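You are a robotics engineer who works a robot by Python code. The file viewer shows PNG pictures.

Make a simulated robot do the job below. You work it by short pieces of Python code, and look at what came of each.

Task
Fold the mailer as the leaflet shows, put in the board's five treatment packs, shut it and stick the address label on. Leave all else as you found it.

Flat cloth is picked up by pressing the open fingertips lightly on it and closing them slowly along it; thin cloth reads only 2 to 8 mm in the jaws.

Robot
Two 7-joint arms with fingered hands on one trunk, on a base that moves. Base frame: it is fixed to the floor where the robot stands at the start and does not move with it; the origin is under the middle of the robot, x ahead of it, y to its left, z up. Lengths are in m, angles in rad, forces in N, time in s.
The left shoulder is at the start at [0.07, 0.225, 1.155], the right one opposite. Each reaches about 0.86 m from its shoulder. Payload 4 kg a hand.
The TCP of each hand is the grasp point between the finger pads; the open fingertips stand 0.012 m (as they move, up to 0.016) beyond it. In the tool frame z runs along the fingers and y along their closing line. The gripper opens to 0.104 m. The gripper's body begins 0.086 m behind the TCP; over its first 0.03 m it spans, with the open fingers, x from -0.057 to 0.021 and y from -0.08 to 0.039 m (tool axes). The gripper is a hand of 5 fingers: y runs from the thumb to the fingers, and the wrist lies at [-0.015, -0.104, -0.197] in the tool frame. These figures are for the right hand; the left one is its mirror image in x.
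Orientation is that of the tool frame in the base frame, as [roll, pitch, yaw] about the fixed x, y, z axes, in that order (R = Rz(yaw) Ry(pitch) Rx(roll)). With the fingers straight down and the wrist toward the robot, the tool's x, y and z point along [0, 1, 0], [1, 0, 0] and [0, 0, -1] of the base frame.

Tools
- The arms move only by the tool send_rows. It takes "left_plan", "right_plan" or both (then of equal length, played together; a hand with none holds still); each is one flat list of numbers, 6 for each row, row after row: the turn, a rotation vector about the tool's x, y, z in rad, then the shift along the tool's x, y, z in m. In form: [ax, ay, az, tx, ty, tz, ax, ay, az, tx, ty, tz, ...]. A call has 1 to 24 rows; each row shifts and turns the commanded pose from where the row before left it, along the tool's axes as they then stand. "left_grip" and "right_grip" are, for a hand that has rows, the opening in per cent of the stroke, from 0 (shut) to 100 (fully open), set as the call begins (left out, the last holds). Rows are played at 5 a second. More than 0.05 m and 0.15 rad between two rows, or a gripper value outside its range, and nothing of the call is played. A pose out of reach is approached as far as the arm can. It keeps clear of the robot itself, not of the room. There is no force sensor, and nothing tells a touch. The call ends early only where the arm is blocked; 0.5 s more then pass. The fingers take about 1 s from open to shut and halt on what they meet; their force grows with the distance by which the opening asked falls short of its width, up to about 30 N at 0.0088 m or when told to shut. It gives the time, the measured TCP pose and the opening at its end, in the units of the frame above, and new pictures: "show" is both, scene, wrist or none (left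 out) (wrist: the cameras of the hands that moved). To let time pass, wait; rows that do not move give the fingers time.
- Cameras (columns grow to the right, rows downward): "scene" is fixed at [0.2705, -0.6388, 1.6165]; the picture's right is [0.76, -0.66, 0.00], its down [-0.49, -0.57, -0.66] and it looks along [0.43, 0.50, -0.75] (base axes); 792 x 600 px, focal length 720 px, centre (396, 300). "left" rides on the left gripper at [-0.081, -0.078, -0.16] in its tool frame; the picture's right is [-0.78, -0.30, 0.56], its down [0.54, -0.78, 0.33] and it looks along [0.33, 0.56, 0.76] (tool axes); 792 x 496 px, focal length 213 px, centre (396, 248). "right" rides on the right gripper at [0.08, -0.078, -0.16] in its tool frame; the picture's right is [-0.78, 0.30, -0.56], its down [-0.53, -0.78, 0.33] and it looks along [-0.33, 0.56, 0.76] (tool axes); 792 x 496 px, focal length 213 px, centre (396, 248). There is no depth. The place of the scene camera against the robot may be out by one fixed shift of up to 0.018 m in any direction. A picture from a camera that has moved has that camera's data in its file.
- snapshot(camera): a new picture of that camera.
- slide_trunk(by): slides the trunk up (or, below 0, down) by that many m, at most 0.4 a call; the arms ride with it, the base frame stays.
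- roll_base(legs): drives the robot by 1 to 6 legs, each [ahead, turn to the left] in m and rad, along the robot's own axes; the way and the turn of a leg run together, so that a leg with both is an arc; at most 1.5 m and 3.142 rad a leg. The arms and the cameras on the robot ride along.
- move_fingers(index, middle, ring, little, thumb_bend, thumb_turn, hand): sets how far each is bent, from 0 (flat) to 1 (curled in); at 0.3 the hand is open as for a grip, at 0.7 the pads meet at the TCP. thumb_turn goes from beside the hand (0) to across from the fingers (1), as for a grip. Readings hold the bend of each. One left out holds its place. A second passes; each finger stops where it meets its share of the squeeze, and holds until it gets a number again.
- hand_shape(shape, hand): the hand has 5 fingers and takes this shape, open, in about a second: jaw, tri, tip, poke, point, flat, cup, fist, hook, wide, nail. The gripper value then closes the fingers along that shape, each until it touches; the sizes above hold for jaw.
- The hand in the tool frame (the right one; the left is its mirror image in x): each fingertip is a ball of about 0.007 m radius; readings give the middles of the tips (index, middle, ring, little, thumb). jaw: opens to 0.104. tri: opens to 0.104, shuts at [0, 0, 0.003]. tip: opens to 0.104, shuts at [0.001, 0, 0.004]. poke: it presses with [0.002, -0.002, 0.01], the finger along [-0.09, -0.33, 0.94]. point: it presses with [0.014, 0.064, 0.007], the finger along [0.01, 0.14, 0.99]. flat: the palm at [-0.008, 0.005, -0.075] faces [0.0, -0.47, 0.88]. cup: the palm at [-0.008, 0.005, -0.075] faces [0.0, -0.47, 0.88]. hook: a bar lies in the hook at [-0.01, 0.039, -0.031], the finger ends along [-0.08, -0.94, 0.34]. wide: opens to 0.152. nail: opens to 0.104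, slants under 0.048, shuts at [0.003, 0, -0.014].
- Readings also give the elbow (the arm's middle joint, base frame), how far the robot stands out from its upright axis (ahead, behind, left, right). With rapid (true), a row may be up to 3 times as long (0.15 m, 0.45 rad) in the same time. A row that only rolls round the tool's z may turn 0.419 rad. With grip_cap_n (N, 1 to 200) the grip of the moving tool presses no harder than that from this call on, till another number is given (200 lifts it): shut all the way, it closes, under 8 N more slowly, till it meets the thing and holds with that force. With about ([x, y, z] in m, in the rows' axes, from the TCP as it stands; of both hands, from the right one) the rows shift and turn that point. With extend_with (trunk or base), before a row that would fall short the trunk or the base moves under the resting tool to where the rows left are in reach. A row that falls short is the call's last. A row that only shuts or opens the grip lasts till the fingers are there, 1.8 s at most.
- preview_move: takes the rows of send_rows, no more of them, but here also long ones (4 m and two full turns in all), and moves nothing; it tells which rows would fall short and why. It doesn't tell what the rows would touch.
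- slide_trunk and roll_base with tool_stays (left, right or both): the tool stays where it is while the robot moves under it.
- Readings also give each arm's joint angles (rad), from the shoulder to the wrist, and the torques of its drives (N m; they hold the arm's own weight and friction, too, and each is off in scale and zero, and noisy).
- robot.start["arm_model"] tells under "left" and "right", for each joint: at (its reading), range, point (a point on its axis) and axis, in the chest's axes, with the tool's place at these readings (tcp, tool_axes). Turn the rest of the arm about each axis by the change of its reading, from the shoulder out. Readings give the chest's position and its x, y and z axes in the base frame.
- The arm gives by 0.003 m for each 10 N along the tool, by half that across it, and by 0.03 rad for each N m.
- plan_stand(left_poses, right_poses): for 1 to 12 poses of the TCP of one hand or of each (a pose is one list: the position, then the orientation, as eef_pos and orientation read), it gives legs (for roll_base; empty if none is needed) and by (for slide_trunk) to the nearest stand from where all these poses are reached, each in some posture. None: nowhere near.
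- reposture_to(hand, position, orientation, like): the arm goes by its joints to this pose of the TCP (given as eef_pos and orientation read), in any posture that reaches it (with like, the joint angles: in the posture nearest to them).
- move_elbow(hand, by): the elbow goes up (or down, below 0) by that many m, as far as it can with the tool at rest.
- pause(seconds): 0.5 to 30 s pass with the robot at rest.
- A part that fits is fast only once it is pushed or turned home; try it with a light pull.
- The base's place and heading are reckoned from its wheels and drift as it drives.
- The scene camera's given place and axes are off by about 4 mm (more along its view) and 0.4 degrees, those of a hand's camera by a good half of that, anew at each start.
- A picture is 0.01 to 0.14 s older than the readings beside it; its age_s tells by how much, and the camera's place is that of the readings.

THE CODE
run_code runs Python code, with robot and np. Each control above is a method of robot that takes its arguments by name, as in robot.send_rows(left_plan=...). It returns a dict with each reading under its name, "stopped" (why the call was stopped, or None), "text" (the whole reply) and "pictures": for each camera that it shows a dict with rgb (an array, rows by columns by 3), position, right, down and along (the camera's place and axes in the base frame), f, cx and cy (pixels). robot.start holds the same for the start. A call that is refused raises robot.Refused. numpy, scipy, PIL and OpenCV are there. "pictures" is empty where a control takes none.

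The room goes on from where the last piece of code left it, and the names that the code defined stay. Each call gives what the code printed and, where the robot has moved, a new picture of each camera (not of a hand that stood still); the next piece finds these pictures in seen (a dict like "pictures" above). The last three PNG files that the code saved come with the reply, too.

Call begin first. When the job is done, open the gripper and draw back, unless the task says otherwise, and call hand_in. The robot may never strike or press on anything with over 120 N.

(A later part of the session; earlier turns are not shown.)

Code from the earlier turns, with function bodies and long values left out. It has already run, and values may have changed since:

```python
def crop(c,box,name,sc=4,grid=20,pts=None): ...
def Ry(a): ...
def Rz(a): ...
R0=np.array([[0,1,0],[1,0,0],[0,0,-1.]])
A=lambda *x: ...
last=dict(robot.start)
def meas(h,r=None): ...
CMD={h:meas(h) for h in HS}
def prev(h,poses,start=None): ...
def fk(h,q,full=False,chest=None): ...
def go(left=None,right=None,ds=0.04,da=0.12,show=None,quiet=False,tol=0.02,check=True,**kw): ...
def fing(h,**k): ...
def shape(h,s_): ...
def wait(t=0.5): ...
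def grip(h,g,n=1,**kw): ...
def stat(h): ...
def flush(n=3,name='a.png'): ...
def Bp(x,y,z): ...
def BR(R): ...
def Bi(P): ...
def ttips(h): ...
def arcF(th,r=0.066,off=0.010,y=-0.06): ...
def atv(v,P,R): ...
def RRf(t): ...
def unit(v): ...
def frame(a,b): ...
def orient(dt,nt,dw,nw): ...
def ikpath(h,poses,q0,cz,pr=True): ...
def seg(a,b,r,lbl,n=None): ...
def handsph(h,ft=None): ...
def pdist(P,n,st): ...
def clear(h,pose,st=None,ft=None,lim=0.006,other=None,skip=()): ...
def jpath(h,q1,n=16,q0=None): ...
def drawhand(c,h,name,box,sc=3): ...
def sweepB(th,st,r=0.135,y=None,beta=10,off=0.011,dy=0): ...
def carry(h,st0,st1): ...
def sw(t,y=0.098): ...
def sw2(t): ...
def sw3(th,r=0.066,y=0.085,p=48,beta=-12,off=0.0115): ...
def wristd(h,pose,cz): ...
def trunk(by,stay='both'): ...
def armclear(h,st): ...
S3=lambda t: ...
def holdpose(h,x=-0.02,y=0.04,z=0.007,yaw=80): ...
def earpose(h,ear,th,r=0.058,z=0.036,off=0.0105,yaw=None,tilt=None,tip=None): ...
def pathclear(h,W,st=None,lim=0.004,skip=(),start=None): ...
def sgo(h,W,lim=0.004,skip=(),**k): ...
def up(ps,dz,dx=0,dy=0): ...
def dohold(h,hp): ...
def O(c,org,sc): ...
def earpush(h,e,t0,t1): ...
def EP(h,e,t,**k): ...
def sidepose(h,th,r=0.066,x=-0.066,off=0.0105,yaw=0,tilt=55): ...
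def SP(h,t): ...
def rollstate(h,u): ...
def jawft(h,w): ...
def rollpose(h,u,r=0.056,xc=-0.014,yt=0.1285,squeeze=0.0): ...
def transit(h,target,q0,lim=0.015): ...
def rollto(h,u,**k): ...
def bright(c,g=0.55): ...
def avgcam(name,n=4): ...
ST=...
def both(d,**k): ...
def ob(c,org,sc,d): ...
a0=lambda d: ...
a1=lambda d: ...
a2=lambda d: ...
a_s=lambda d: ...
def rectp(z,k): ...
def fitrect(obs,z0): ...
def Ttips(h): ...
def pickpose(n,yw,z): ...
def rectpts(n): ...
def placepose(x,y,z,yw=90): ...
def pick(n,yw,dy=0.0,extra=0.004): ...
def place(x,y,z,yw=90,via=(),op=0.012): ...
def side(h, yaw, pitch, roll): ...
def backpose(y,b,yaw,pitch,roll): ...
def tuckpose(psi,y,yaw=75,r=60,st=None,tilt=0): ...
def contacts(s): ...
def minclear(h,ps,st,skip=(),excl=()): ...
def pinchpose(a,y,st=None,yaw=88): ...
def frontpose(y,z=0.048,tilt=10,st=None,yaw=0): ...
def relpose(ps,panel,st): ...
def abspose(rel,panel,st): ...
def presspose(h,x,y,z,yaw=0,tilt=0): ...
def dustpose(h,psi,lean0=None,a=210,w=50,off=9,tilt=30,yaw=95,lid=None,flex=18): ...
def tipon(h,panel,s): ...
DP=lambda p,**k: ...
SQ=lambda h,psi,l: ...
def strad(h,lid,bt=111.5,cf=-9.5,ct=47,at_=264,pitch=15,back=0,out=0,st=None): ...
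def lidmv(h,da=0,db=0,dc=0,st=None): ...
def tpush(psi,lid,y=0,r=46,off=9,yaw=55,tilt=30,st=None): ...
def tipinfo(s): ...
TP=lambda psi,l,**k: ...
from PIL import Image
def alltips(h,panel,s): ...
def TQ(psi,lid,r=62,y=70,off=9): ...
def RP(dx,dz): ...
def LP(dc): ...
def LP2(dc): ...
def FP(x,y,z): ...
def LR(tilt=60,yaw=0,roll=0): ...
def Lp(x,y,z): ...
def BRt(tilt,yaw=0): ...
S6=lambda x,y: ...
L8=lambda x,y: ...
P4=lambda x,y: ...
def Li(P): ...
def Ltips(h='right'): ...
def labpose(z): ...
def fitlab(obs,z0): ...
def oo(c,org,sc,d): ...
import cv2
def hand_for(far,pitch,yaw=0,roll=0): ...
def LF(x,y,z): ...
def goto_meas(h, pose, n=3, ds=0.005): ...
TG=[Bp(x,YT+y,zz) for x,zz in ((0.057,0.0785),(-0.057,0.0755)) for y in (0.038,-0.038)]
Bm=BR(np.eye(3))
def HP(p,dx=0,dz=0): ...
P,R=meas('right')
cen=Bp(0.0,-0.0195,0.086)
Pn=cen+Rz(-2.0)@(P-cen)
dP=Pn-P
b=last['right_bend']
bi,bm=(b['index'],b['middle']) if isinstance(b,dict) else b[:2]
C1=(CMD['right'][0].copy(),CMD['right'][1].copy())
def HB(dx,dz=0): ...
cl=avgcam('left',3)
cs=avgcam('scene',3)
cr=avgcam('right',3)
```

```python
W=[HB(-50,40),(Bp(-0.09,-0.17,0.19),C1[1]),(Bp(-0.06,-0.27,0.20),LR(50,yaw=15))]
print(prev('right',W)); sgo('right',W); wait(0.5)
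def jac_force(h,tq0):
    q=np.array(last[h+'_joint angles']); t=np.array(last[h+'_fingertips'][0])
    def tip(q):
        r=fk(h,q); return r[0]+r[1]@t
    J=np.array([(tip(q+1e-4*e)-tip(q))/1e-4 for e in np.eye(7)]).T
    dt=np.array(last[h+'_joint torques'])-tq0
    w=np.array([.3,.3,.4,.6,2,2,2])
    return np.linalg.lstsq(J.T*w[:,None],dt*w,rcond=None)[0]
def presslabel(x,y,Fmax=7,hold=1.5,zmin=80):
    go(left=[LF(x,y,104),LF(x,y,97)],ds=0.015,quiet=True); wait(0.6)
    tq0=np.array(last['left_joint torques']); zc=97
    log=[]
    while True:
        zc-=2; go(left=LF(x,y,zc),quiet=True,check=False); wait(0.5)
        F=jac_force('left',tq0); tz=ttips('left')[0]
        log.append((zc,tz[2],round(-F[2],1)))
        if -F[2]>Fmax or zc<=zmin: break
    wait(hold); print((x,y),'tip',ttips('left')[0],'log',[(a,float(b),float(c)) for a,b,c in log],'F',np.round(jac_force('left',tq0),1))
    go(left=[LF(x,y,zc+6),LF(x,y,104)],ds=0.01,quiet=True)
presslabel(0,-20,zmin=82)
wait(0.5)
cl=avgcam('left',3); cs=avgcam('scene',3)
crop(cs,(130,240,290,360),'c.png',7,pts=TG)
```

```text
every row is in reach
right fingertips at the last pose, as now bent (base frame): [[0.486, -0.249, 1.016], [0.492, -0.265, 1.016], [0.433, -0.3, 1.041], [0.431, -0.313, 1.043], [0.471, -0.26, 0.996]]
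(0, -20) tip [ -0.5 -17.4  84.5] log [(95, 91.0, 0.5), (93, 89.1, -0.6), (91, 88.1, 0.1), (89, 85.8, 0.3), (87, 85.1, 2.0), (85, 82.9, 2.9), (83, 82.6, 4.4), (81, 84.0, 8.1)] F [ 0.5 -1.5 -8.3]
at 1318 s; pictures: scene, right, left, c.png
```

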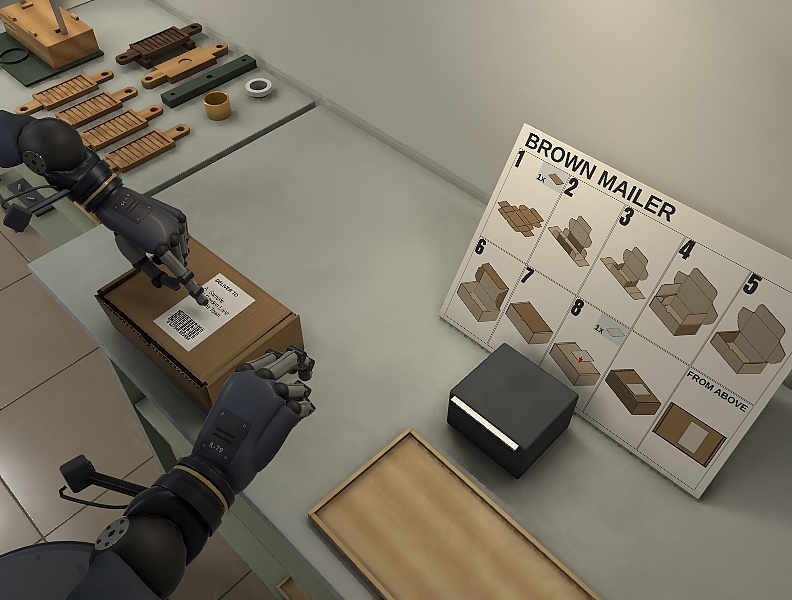

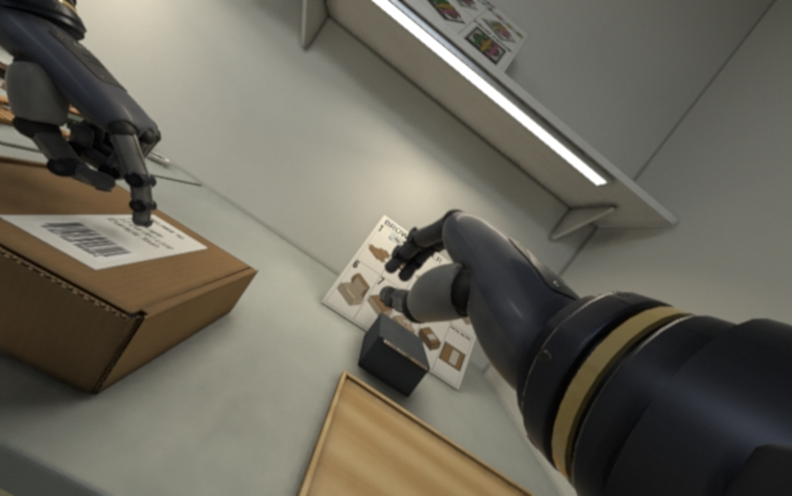

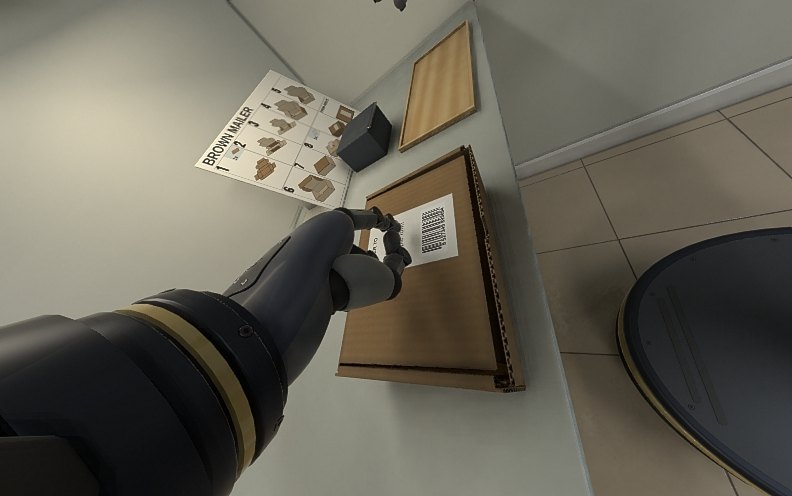

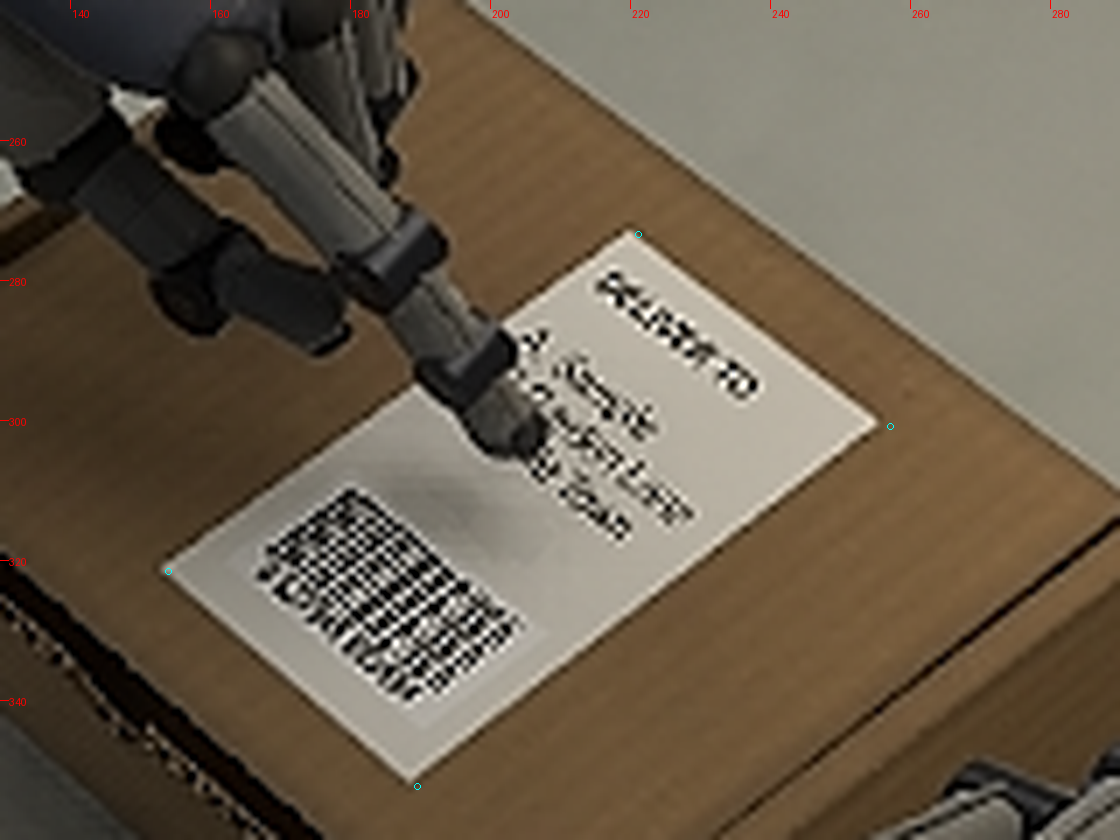

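```python
for x,y in [(42,-46),(42,2),(-42,2),(-42,-46)]:
    presslabel(x,y,Fmax=5.5,hold=1.0,zmin=78)
wait(0.5)
cl=avgcam('left',3); cs=avgcam('scene',3); cr=avgcam('right',3)
crop(cs,(70,210,320,440),'c.png',4.5,pts=TG)
```

```text
(42, -46) tip [ 42.3 -44.2  85.3] log [(95, 91.8, 0.1), (93, 88.3, -1.1), (91, 87.1, -0.4), (89, 85.9, -0.2), (87, 86.5, 2.6), (85, 85.2, 3.8), (83, 85.6, 5.8)] F [-0.5 -0.5 -6.1]
(42, 2) tip [43.3  5.2 83.8] log [(95, 92.0, -0.3), (93, 89.3, -0.2), (91, 88.0, 1.0), (89, 84.9, 1.4), (87, 85.1, 2.9), (85, 84.5, 3.8), (83, 83.2, 7.4)] F [ 0.8 -1.5 -7.4]
(-42, 2) tip [-41.7   4.5  81.5] log [(95, 90.5, -1.4), (93, 89.0, -0.3), (91, 86.9, -1.7), (89, 86.4, -1.6), (87, 82.1, -0.3), (85, 82.6, 1.7), (83, 82.5, 3.5), (81, 82.7, 5.2), (79, 82.4, 7.5)] F [-1.2 -0.8 -9.3]
(-42, -46) tip [-41.1 -44.2  82.1] log [(95, 91.5, -0.2), (93, 88.4, -1.6), (91, 87.1, -1.8), (89, 84.4, -2.1), (87, 84.4, 0.5), (85, 82.1, 2.1), (83, 82.2, 3.1), (81, 81.6, 7.2)] F [-0.7  0.2 -6.9]
at 1367 s; pictures: scene, left, c.png
```

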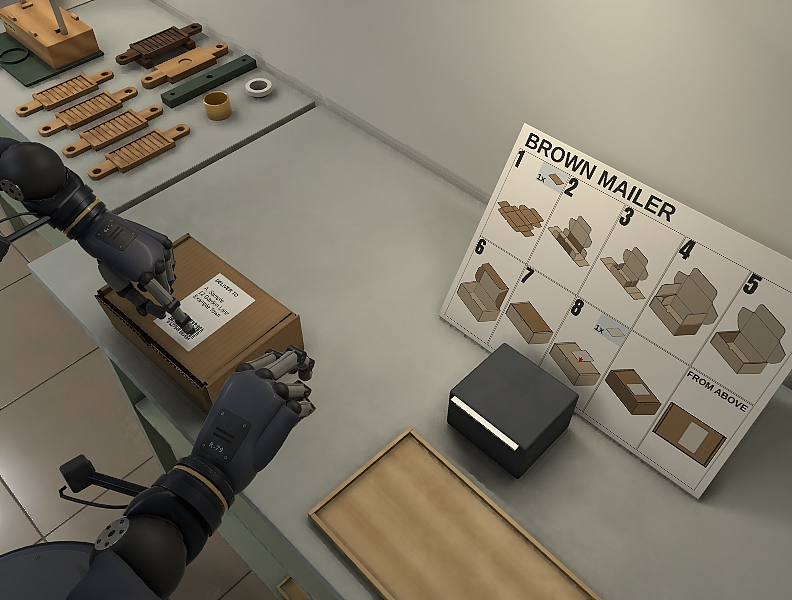

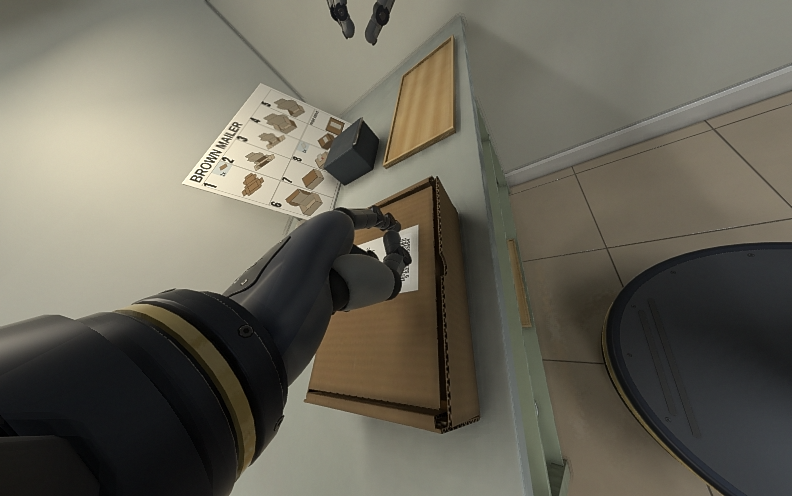

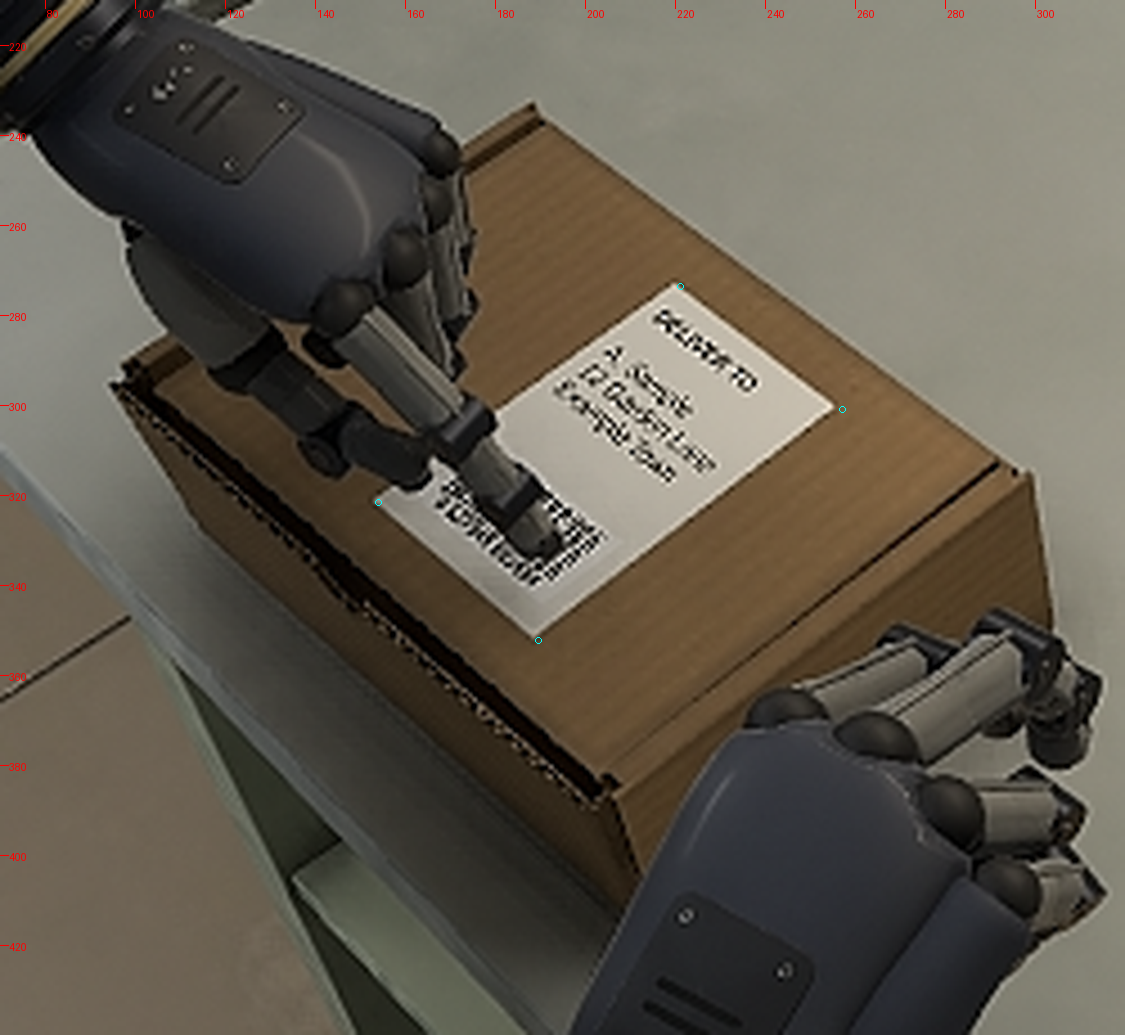

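```python
go(left=[LF(0,-10,104),LF(0,-10,97)],ds=0.015,quiet=True); wait(0.6)
tq0=np.array(last['left_joint torques']); csA=avgcam('scene',6)
for zc in (92,89,87.5,86.5,85.5):
    go(left=LF(0,-10,zc),quiet=True,check=False); wait(0.5)
    F=jac_force('left',tq0); print(zc,ttips('left')[0],np.round(F,1))
    if -F[2]>1.8: break
go(left=LF(4,-14,zc),ds=0.001,quiet=True,check=False); wait(0.6); print(ttips('left')[0],np.round(jac_force('left',tq0),1))
go(left=[LF(4,-14,zc+6),LF(0,-10,97)],ds=0.005,quiet=True); wait(0.6)
csB=avgcam('scene',6)
def shift(a,b,box):
    x0,y0,x1,y1=box
    ga=np.float32(a['rgb'][y0:y1,x0:x1]).mean(2); gb=np.float32(b['rgb'][y0:y1,x0:x1]).mean(2)
    M=np.eye(2,3,dtype=np.float32)
    _,M=cv2.findTransformECC(ga,gb,M,cv2.MOTION_TRANSLATION)
    return np.round(M[:,2],2)
print('label far right',shift(csA,csB,(228,284,264,316)),'label near',shift(csA,csB,(165,322,205,358)),'box corner',shift(csA,csB,(185,370,230,425)))
crop(csB,(130,240,290,360),'c.png',7,pts=TG)
```

```text
92 [-0.5 -7.8 87.4] [ 0.3 -0.5 -0.9]
89 [-0.  -7.6 85.4] [-0.6  0.4 -0.6]
87.5 [-0.4 -7.7 82.5] [ 1.4 -1.9 -4.5]
[  4.1 -10.7  84.5] [ 1.3 -0.7 -2.5]
label far right [ 0.03 -0.02] label near [ 0.01 -0.02] box corner [-0.01 -0.02]
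at 1376 s; pictures: scene, left, c.png
```

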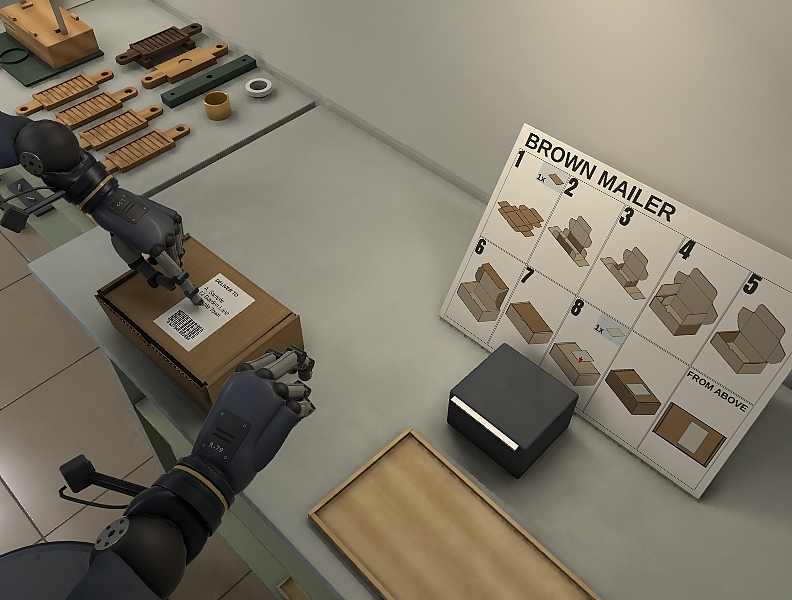

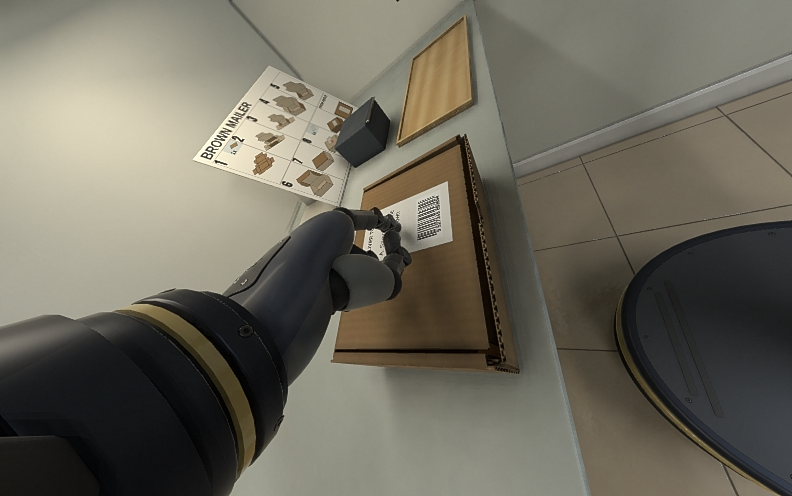

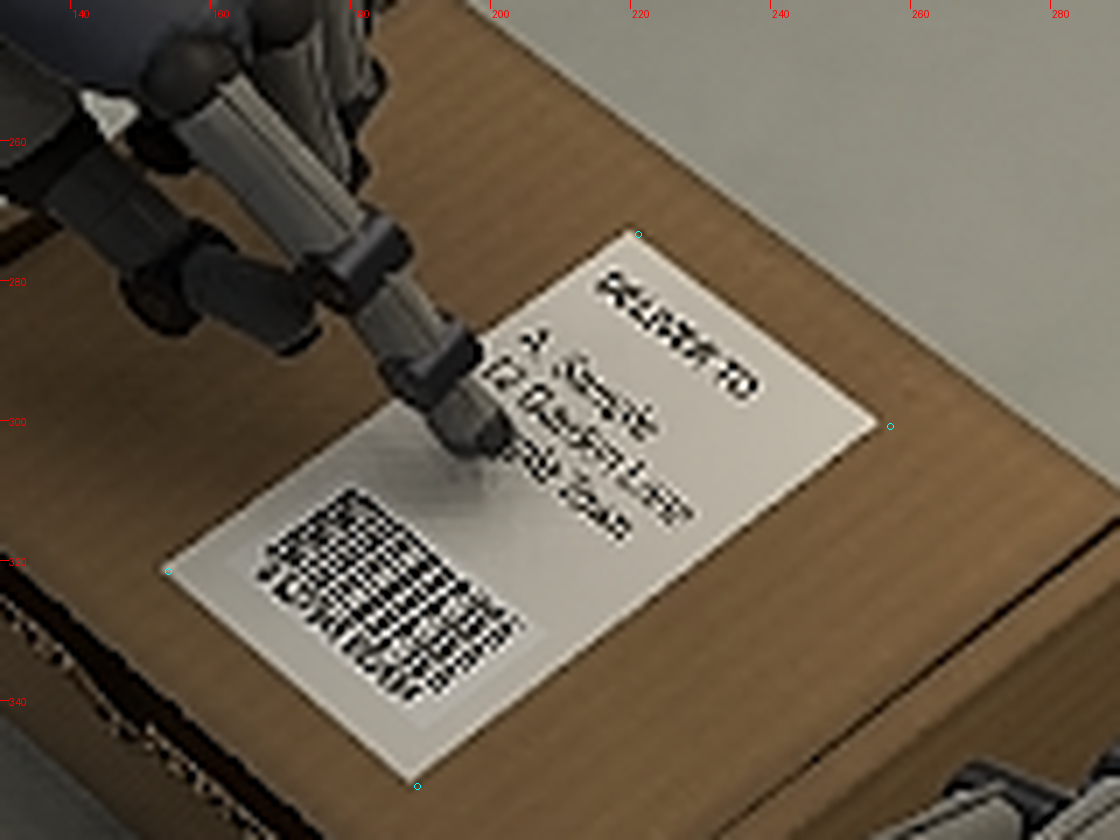

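```python
shape('right','point')
Rp_=BR(Rz(45)@Ry(-35)@R0)
W=[FP(-125,-150,170),FP(-115,-25,110),FP(-100,-25,66)]
print([round(wristd('right',w,last['chest position'][2]),3) for w in W])
print(prev('right',W+[FP(-85,-25,66)]))
print(clear('right',FP(-87,-25,66),st=dict(ST,F=90),lim=0.015,other=(meas('left'),)))
print(pathclear('right',W))
```

```text
[np.float64(0.33), np.float64(0.343), np.float64(0.388)]
every row is in reach
right fingertips at the last pose, as now bent (base frame): [[0.417, -0.019, 0.871], [0.38, -0.106, 0.874], [0.39, -0.118, 0.873], [0.398, -0.129, 0.878], [0.387, -0.049, 0.873]]
{'index/F': 4, 'index_tip/F': 0, 'ring/F': 12, 'little/F': 9, 'index/lid': 7, 'index_tip/lid': 5, 'little/lid': 12, 'index/tuck': 5, 'index_tip/tuck': 1, 'ring/tuck': 13, 'little/tuck': 12, 'little/eFR': 12, 'little/SR': 12, 'little/TR': 14, 'little/IR': 14}
{}
at 1378 s; pictures: scene, right
```

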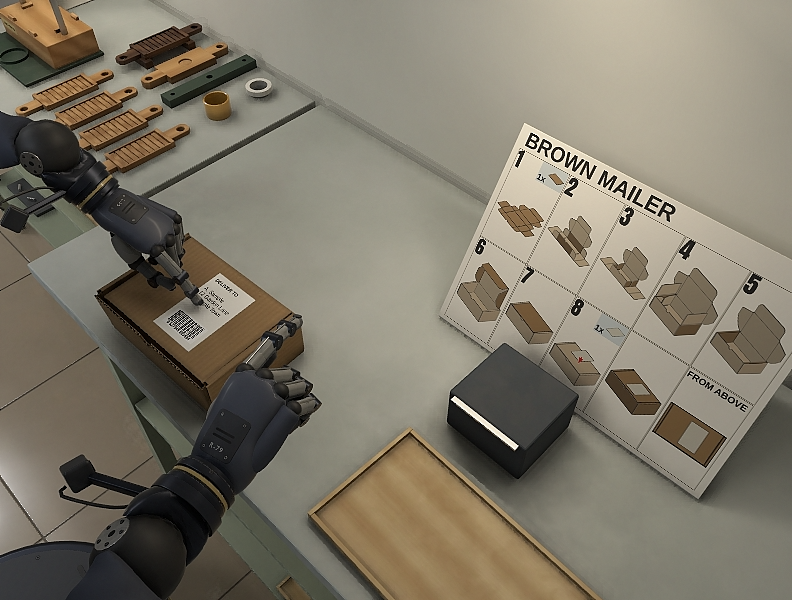

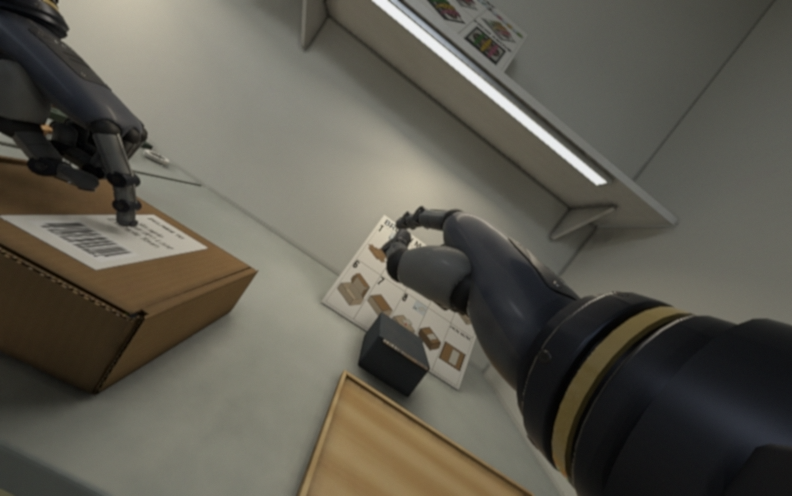

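```python
go(right=W,ds=0.025,quiet=True); wait(0.6); stat('right')
go(left=[LF(0,-22,100),LF(0,-22,95)],ds=0.01,quiet=True); wait(0.6)
tq0=np.array(last['left_joint torques'])
for zc in (90,87,84,82,80,78,76):
    go(left=LF(0,-22,zc),quiet=True,check=False); wait(0.5)
    F=jac_force('left',tq0); print(zc,ttips('left')[0],np.round(F,1))
    if -F[2]>11: break
cl0=avgcam('left',3)
tqr=np.array(last['right_joint torques'])
for x in (-95,-92,-90,-88,-86,-84.5):
    go(right=FP(x,-25,66),quiet=True,check=False); wait(0.5)
    F=jac_force('right',tqr); print(x,ttips('right')[0],np.round(F,1))
    if np.linalg.norm(F[:2])>6.5: break
wait(2)
cl1=avgcam('left',3)
go(right=[FP(-92,-25,66),FP(-110,-25,70)],ds=0.005,quiet=True); wait(1.5)
cl2=avgcam('left',3)
ims=[Image.fromarray(np.clip(c['rgb'],0,255).astype(np.uint8)).crop((440,110,560,400)).resize((420,1015),Image.BICUBIC) for c in (cl0,cl1,cl2)]
o=Image.new('RGB',(1260,1015)); [o.paste(im,(420*i,0)) for i,im in enumerate(ims)]; o.save('a.png')
```

```text
right tips [[-100.1, -23.3, 69.5], [-130.7, -48.6, 73.4]] err [1.2 3.5 3.7] [ 0.1 -0.  -0. ] tq [5.12, 5.57, 2.46, 4.6, -0.02, 0.88, -0.07]
90 [ -1.2 -19.3  85.4] [-0.8  0.5  0.8]
87 [ -1.4 -19.9  84.2] [ 0.2 -0.3 -1.7]
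84 [ -1.2 -20.4  82.3] [-0.7  0.9 -1.4]
82 [ -1.  -20.3  82.6] [ 0.3 -0.4 -5.8]
80 [ -0.  -20.9  82.5] [ 0.3 -0.7 -7. ]
78 [  0.6 -20.4  83.3] [ -0.   -2.3 -10.2]
76 [ -0.5 -21.1  83.7] [  0.6  -2.6 -12.4]
-95 [-95.2 -24.   69.7] [ 0.2  0.9 -0.1]
-92 [-89.9 -23.7  70.6] [ 3.4  1.3 -0.9]
-90 [-88.4 -25.1  69.1] [ 1.7 -1.2 -0.1]
-88 [-86.1 -23.5  68.8] [ 3.3 -0.1 -0.8]
-86 [-86.6 -24.3  69.4] [ 4.9 -1.1 -1. ]
-84.5 [-87.4 -24.4  70.6] [ 6.8  0.1 -1.4]
at 1404 s; pictures: scene, right, left, a.png
```

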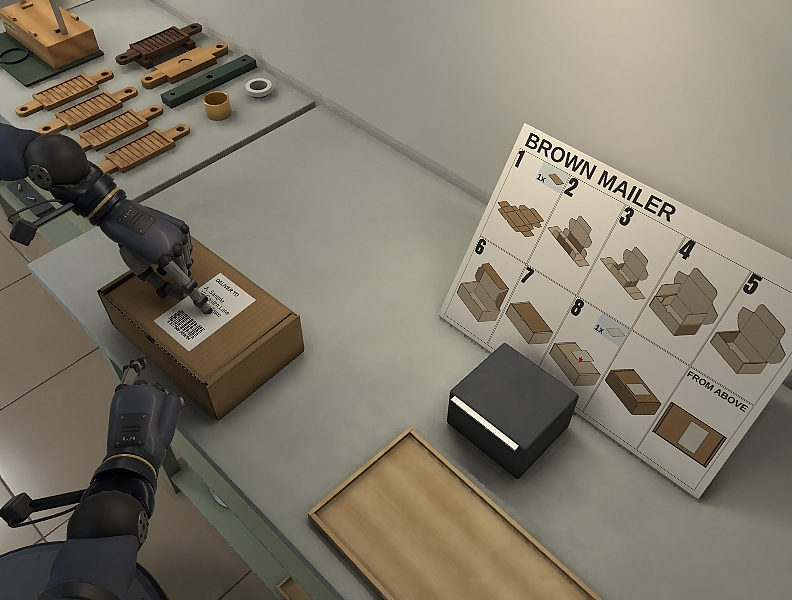

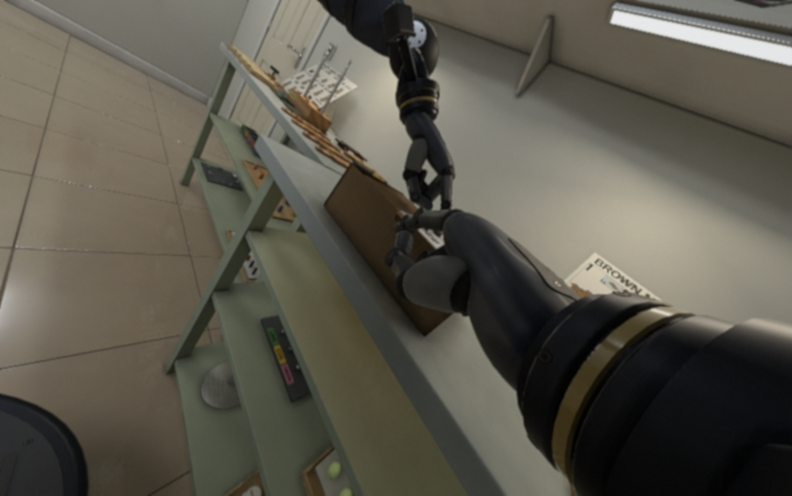

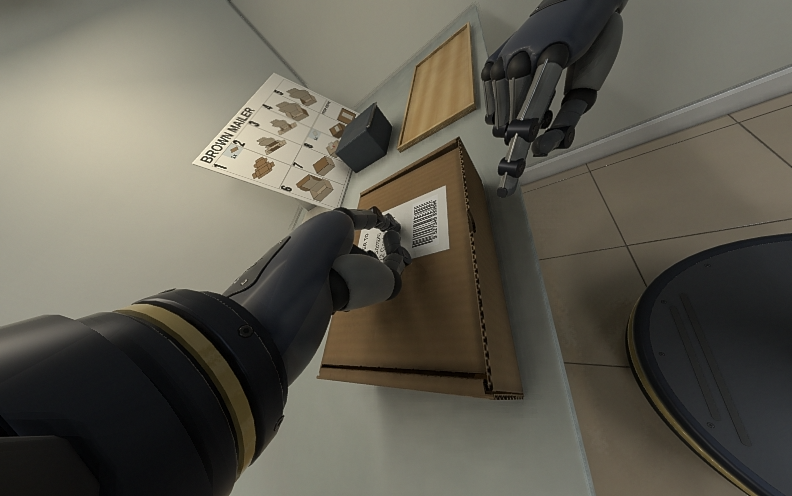

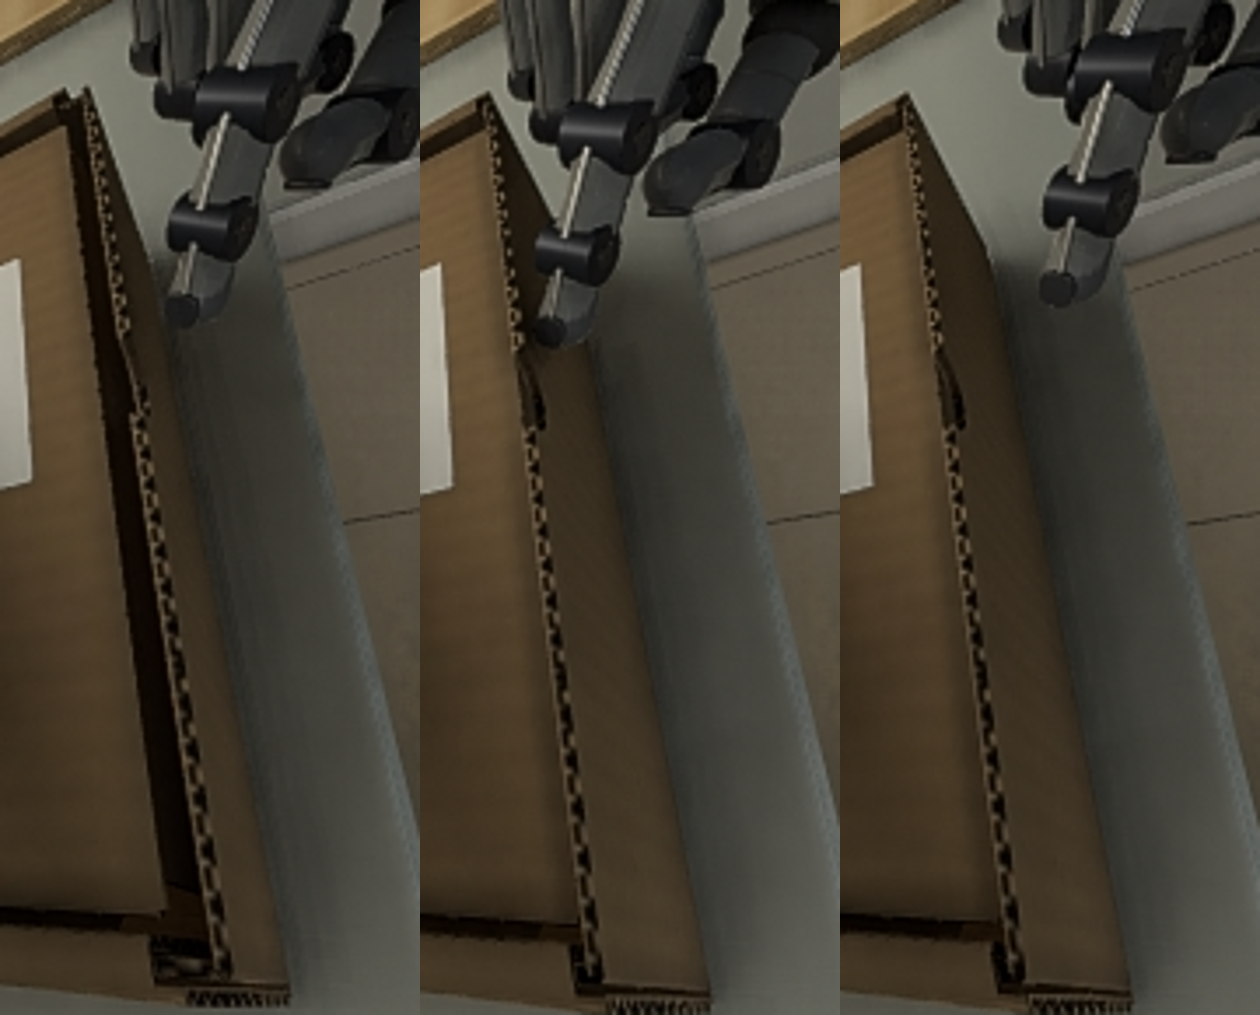

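```python
go(left=[LF(0,-22,84),LF(0,-22,92),LF(0,-22,110),LF(0,10,170)],ds=0.012,quiet=True); wait(0.5)
WR=[FP(-125,-40,130),FP(-120,-170,220),(Bp(-0.10,-0.30,0.25),LR(45,yaw=20))]
print(prev('right',WR)); sgo('right',WR)
WL=[LF(-30,140,250),(Bp(-0.09,0.21,0.26),BR(Rz(-45)@Ry(-35)@R0))]
print(prev('left',WL)); sgo('left',WL)
shape('right','jaw'); shape('left','jaw'); grip('right',100,grip_cap_n=200); grip('left',100); wait(0.5)
csA=avgcam('scene',6)
wait(20)
csB=avgcam('scene',6); cl=avgcam('left',3); cr=avgcam('right',3)
print('label',shift(csA,csB,(165,284,264,358)),'front corner',shift(csA,csB,(185,370,230,425)))
print(last['left_gripper_width'],last['right_gripper_width']); print(ttips('left').min(0),ttips('right').min(0))
crop(csB,(70,210,320,440),'a.png',4.5,pts=TG)
Image.fromarray(np.clip(cl['rgb'],0,255).astype(np.uint8)).resize((1584,992),Image.BICUBIC).save('l.png')
```

```text
every row is in reach
right fingertips at the last pose, as now bent (base frame): [[0.472, -0.264, 1.097], [0.4, -0.322, 1.088], [0.4, -0.339, 1.09], [0.403, -0.351, 1.093], [0.432, -0.277, 1.094]]
left hand would fall short: row 2 (row 2: joint 4 at its end (1 is at the shoulder); short by 0.007 m and 0.07 rad; the last pose is in reach with the trunk moved by 0.05 m; with extend_with the robot looks for a place from which the rows are in reach)
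left fingertips at the last pose, as now bent (base frame): [[0.409, 0.17, 1.092], [0.352, 0.244, 1.1], [0.357, 0.259, 1.102], [0.363, 0.27, 1.106], [0.374, 0.192, 1.096]]
PREVIEW chunk 0 of 10 left hand would fall short: row 10 (row 10: joint 4 at its end (1 is at the shoulder); short by 0.007 m and 0.07 rad; the last pose is in reach with the trunk moved by 0.05 m; with extend_with the robot looks for a place from which the rows are in reach)
left fingertips at the last pose, as now bent (base frame): [[0.409, 0.17, 1.092], [0.353, 0.244, 1.1], [0.358, 0.259, 1.102], [0.363, 0.27, 1.106], [0.374, 0.192, 1.096]]
Traceback (most recent call last):
  File "code209", line 6, in <module>
    print(prev('left',WL)); sgo('left',WL)
                            ~~~^^^^^^^^^^^
  File "code53", line 13, in sgo
    return go(**{h:W},quiet=True,**k)
  File "code8", line 37, in go
    print('PREVIEW chunk',k,'of',N,t); raise Stop('preview')
                                       ^^^^^^^^^^^^^^^^^^^^^
Stop: preview
at 1409 s; pictures: scene, right, left
```

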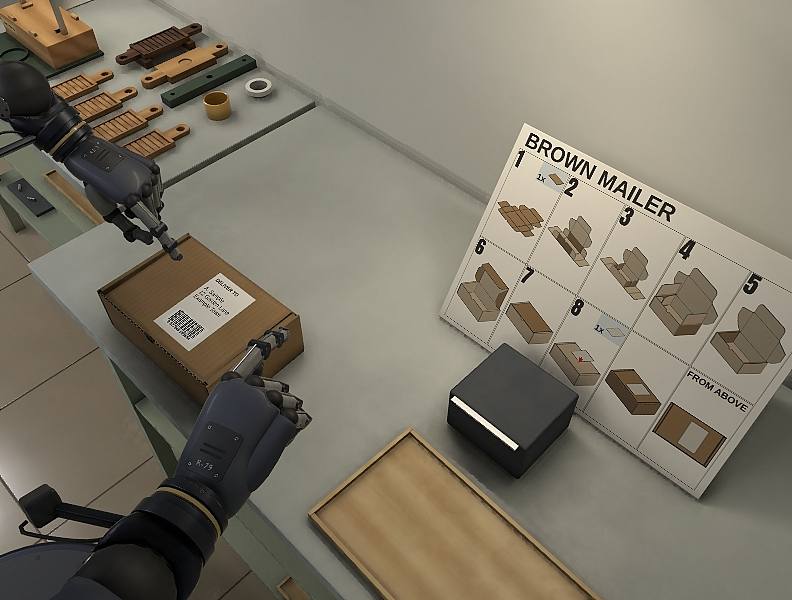

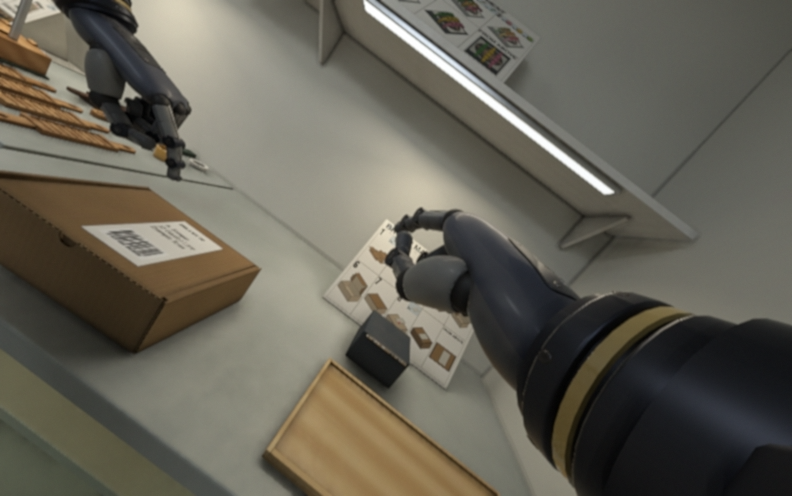

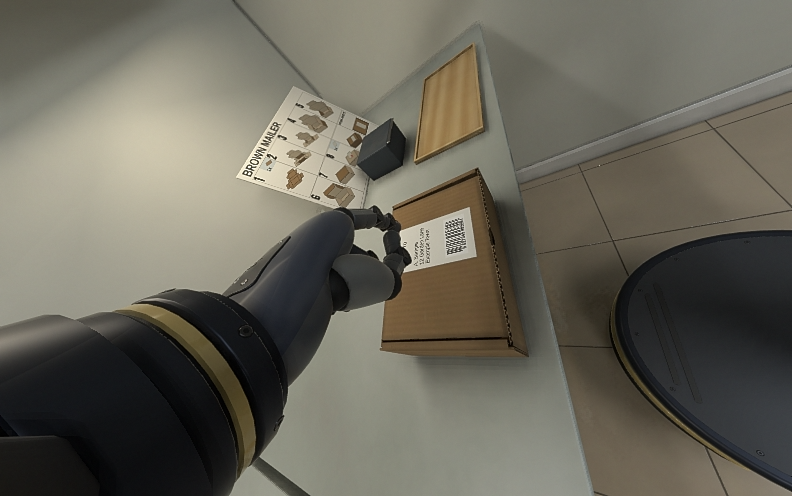

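```python
WL=[LF(-10,120,230),(Bp(-0.03,0.22,0.24),BR(Rz(-60)@Ry(-30)@R0))]
print(prev('left',WL)); sgo('left',WL)
WR=[(Bp(-0.09,-0.40,0.24),LR(45,yaw=20))]; sgo('right',WR)
shape('right','jaw'); shape('left','jaw'); grip('right',100,grip_cap_n=200); grip('left',100); wait(0.5)
csA=avgcam('scene',6)
wait(20)
csB=avgcam('scene',6); cl=avgcam('left',3); cr=avgcam('right',3)
print('label',shift(csA,csB,(165,284,264,358)),'front corner',shift(csA,csB,(185,370,230,425)))
print(last['left_gripper_width'],last['right_gripper_width']); print(ttips('left').min(0),ttips('right').min(0))
crop(csB,(70,210,320,440),'a.png',4.5,pts=TG)
Image.fromarray(np.clip(cl['rgb'],0,255).astype(np.uint8)).resize((1584,992),Image.BICUBIC).save('l.png')
c0s=robot.start['pictures'].get('scene')
if c0s is not None:
    o=Image.new('RGB',(1584,600)); o.paste(Image.fromarray(np.uint8(c0s['rgb'])),(0,0)); o.paste(Image.fromarray(np.clip(csB['rgb'],0,255).astype(np.uint8)),(792,0)); o.save('cmp.png')
    for n,b in {'dispenser':(520,440,585,485),'leaflet':(520,120,790,300),'neighbour':(130,20,280,130),'tray':(395,420,440,450)}.items():
        try: print(n,shift(c0s,csB,b))
        except Exception as e: print(n,'n/a')
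```

```text
every row is in reach
left fingertips at the last pose, as now bent (base frame): [[0.457, 0.179, 1.068], [0.422, 0.264, 1.083], [0.431, 0.277, 1.086], [0.439, 0.286, 1.09], [0.429, 0.209, 1.075]]
label [0. 0.] front corner [-0.01  0.  ]
0.1034 0.0961
[-56.2 172.4 204.6] [-126.8 -430.5  199.5]
dispenser [-0.59  0.37]
leaflet [ 0.   -0.01]
neighbour [0.37 0.23]
tray [  3.32 -17.32]
at 1439 s; pictures: scene, right, left, a.png, l.png, cmp.png
```

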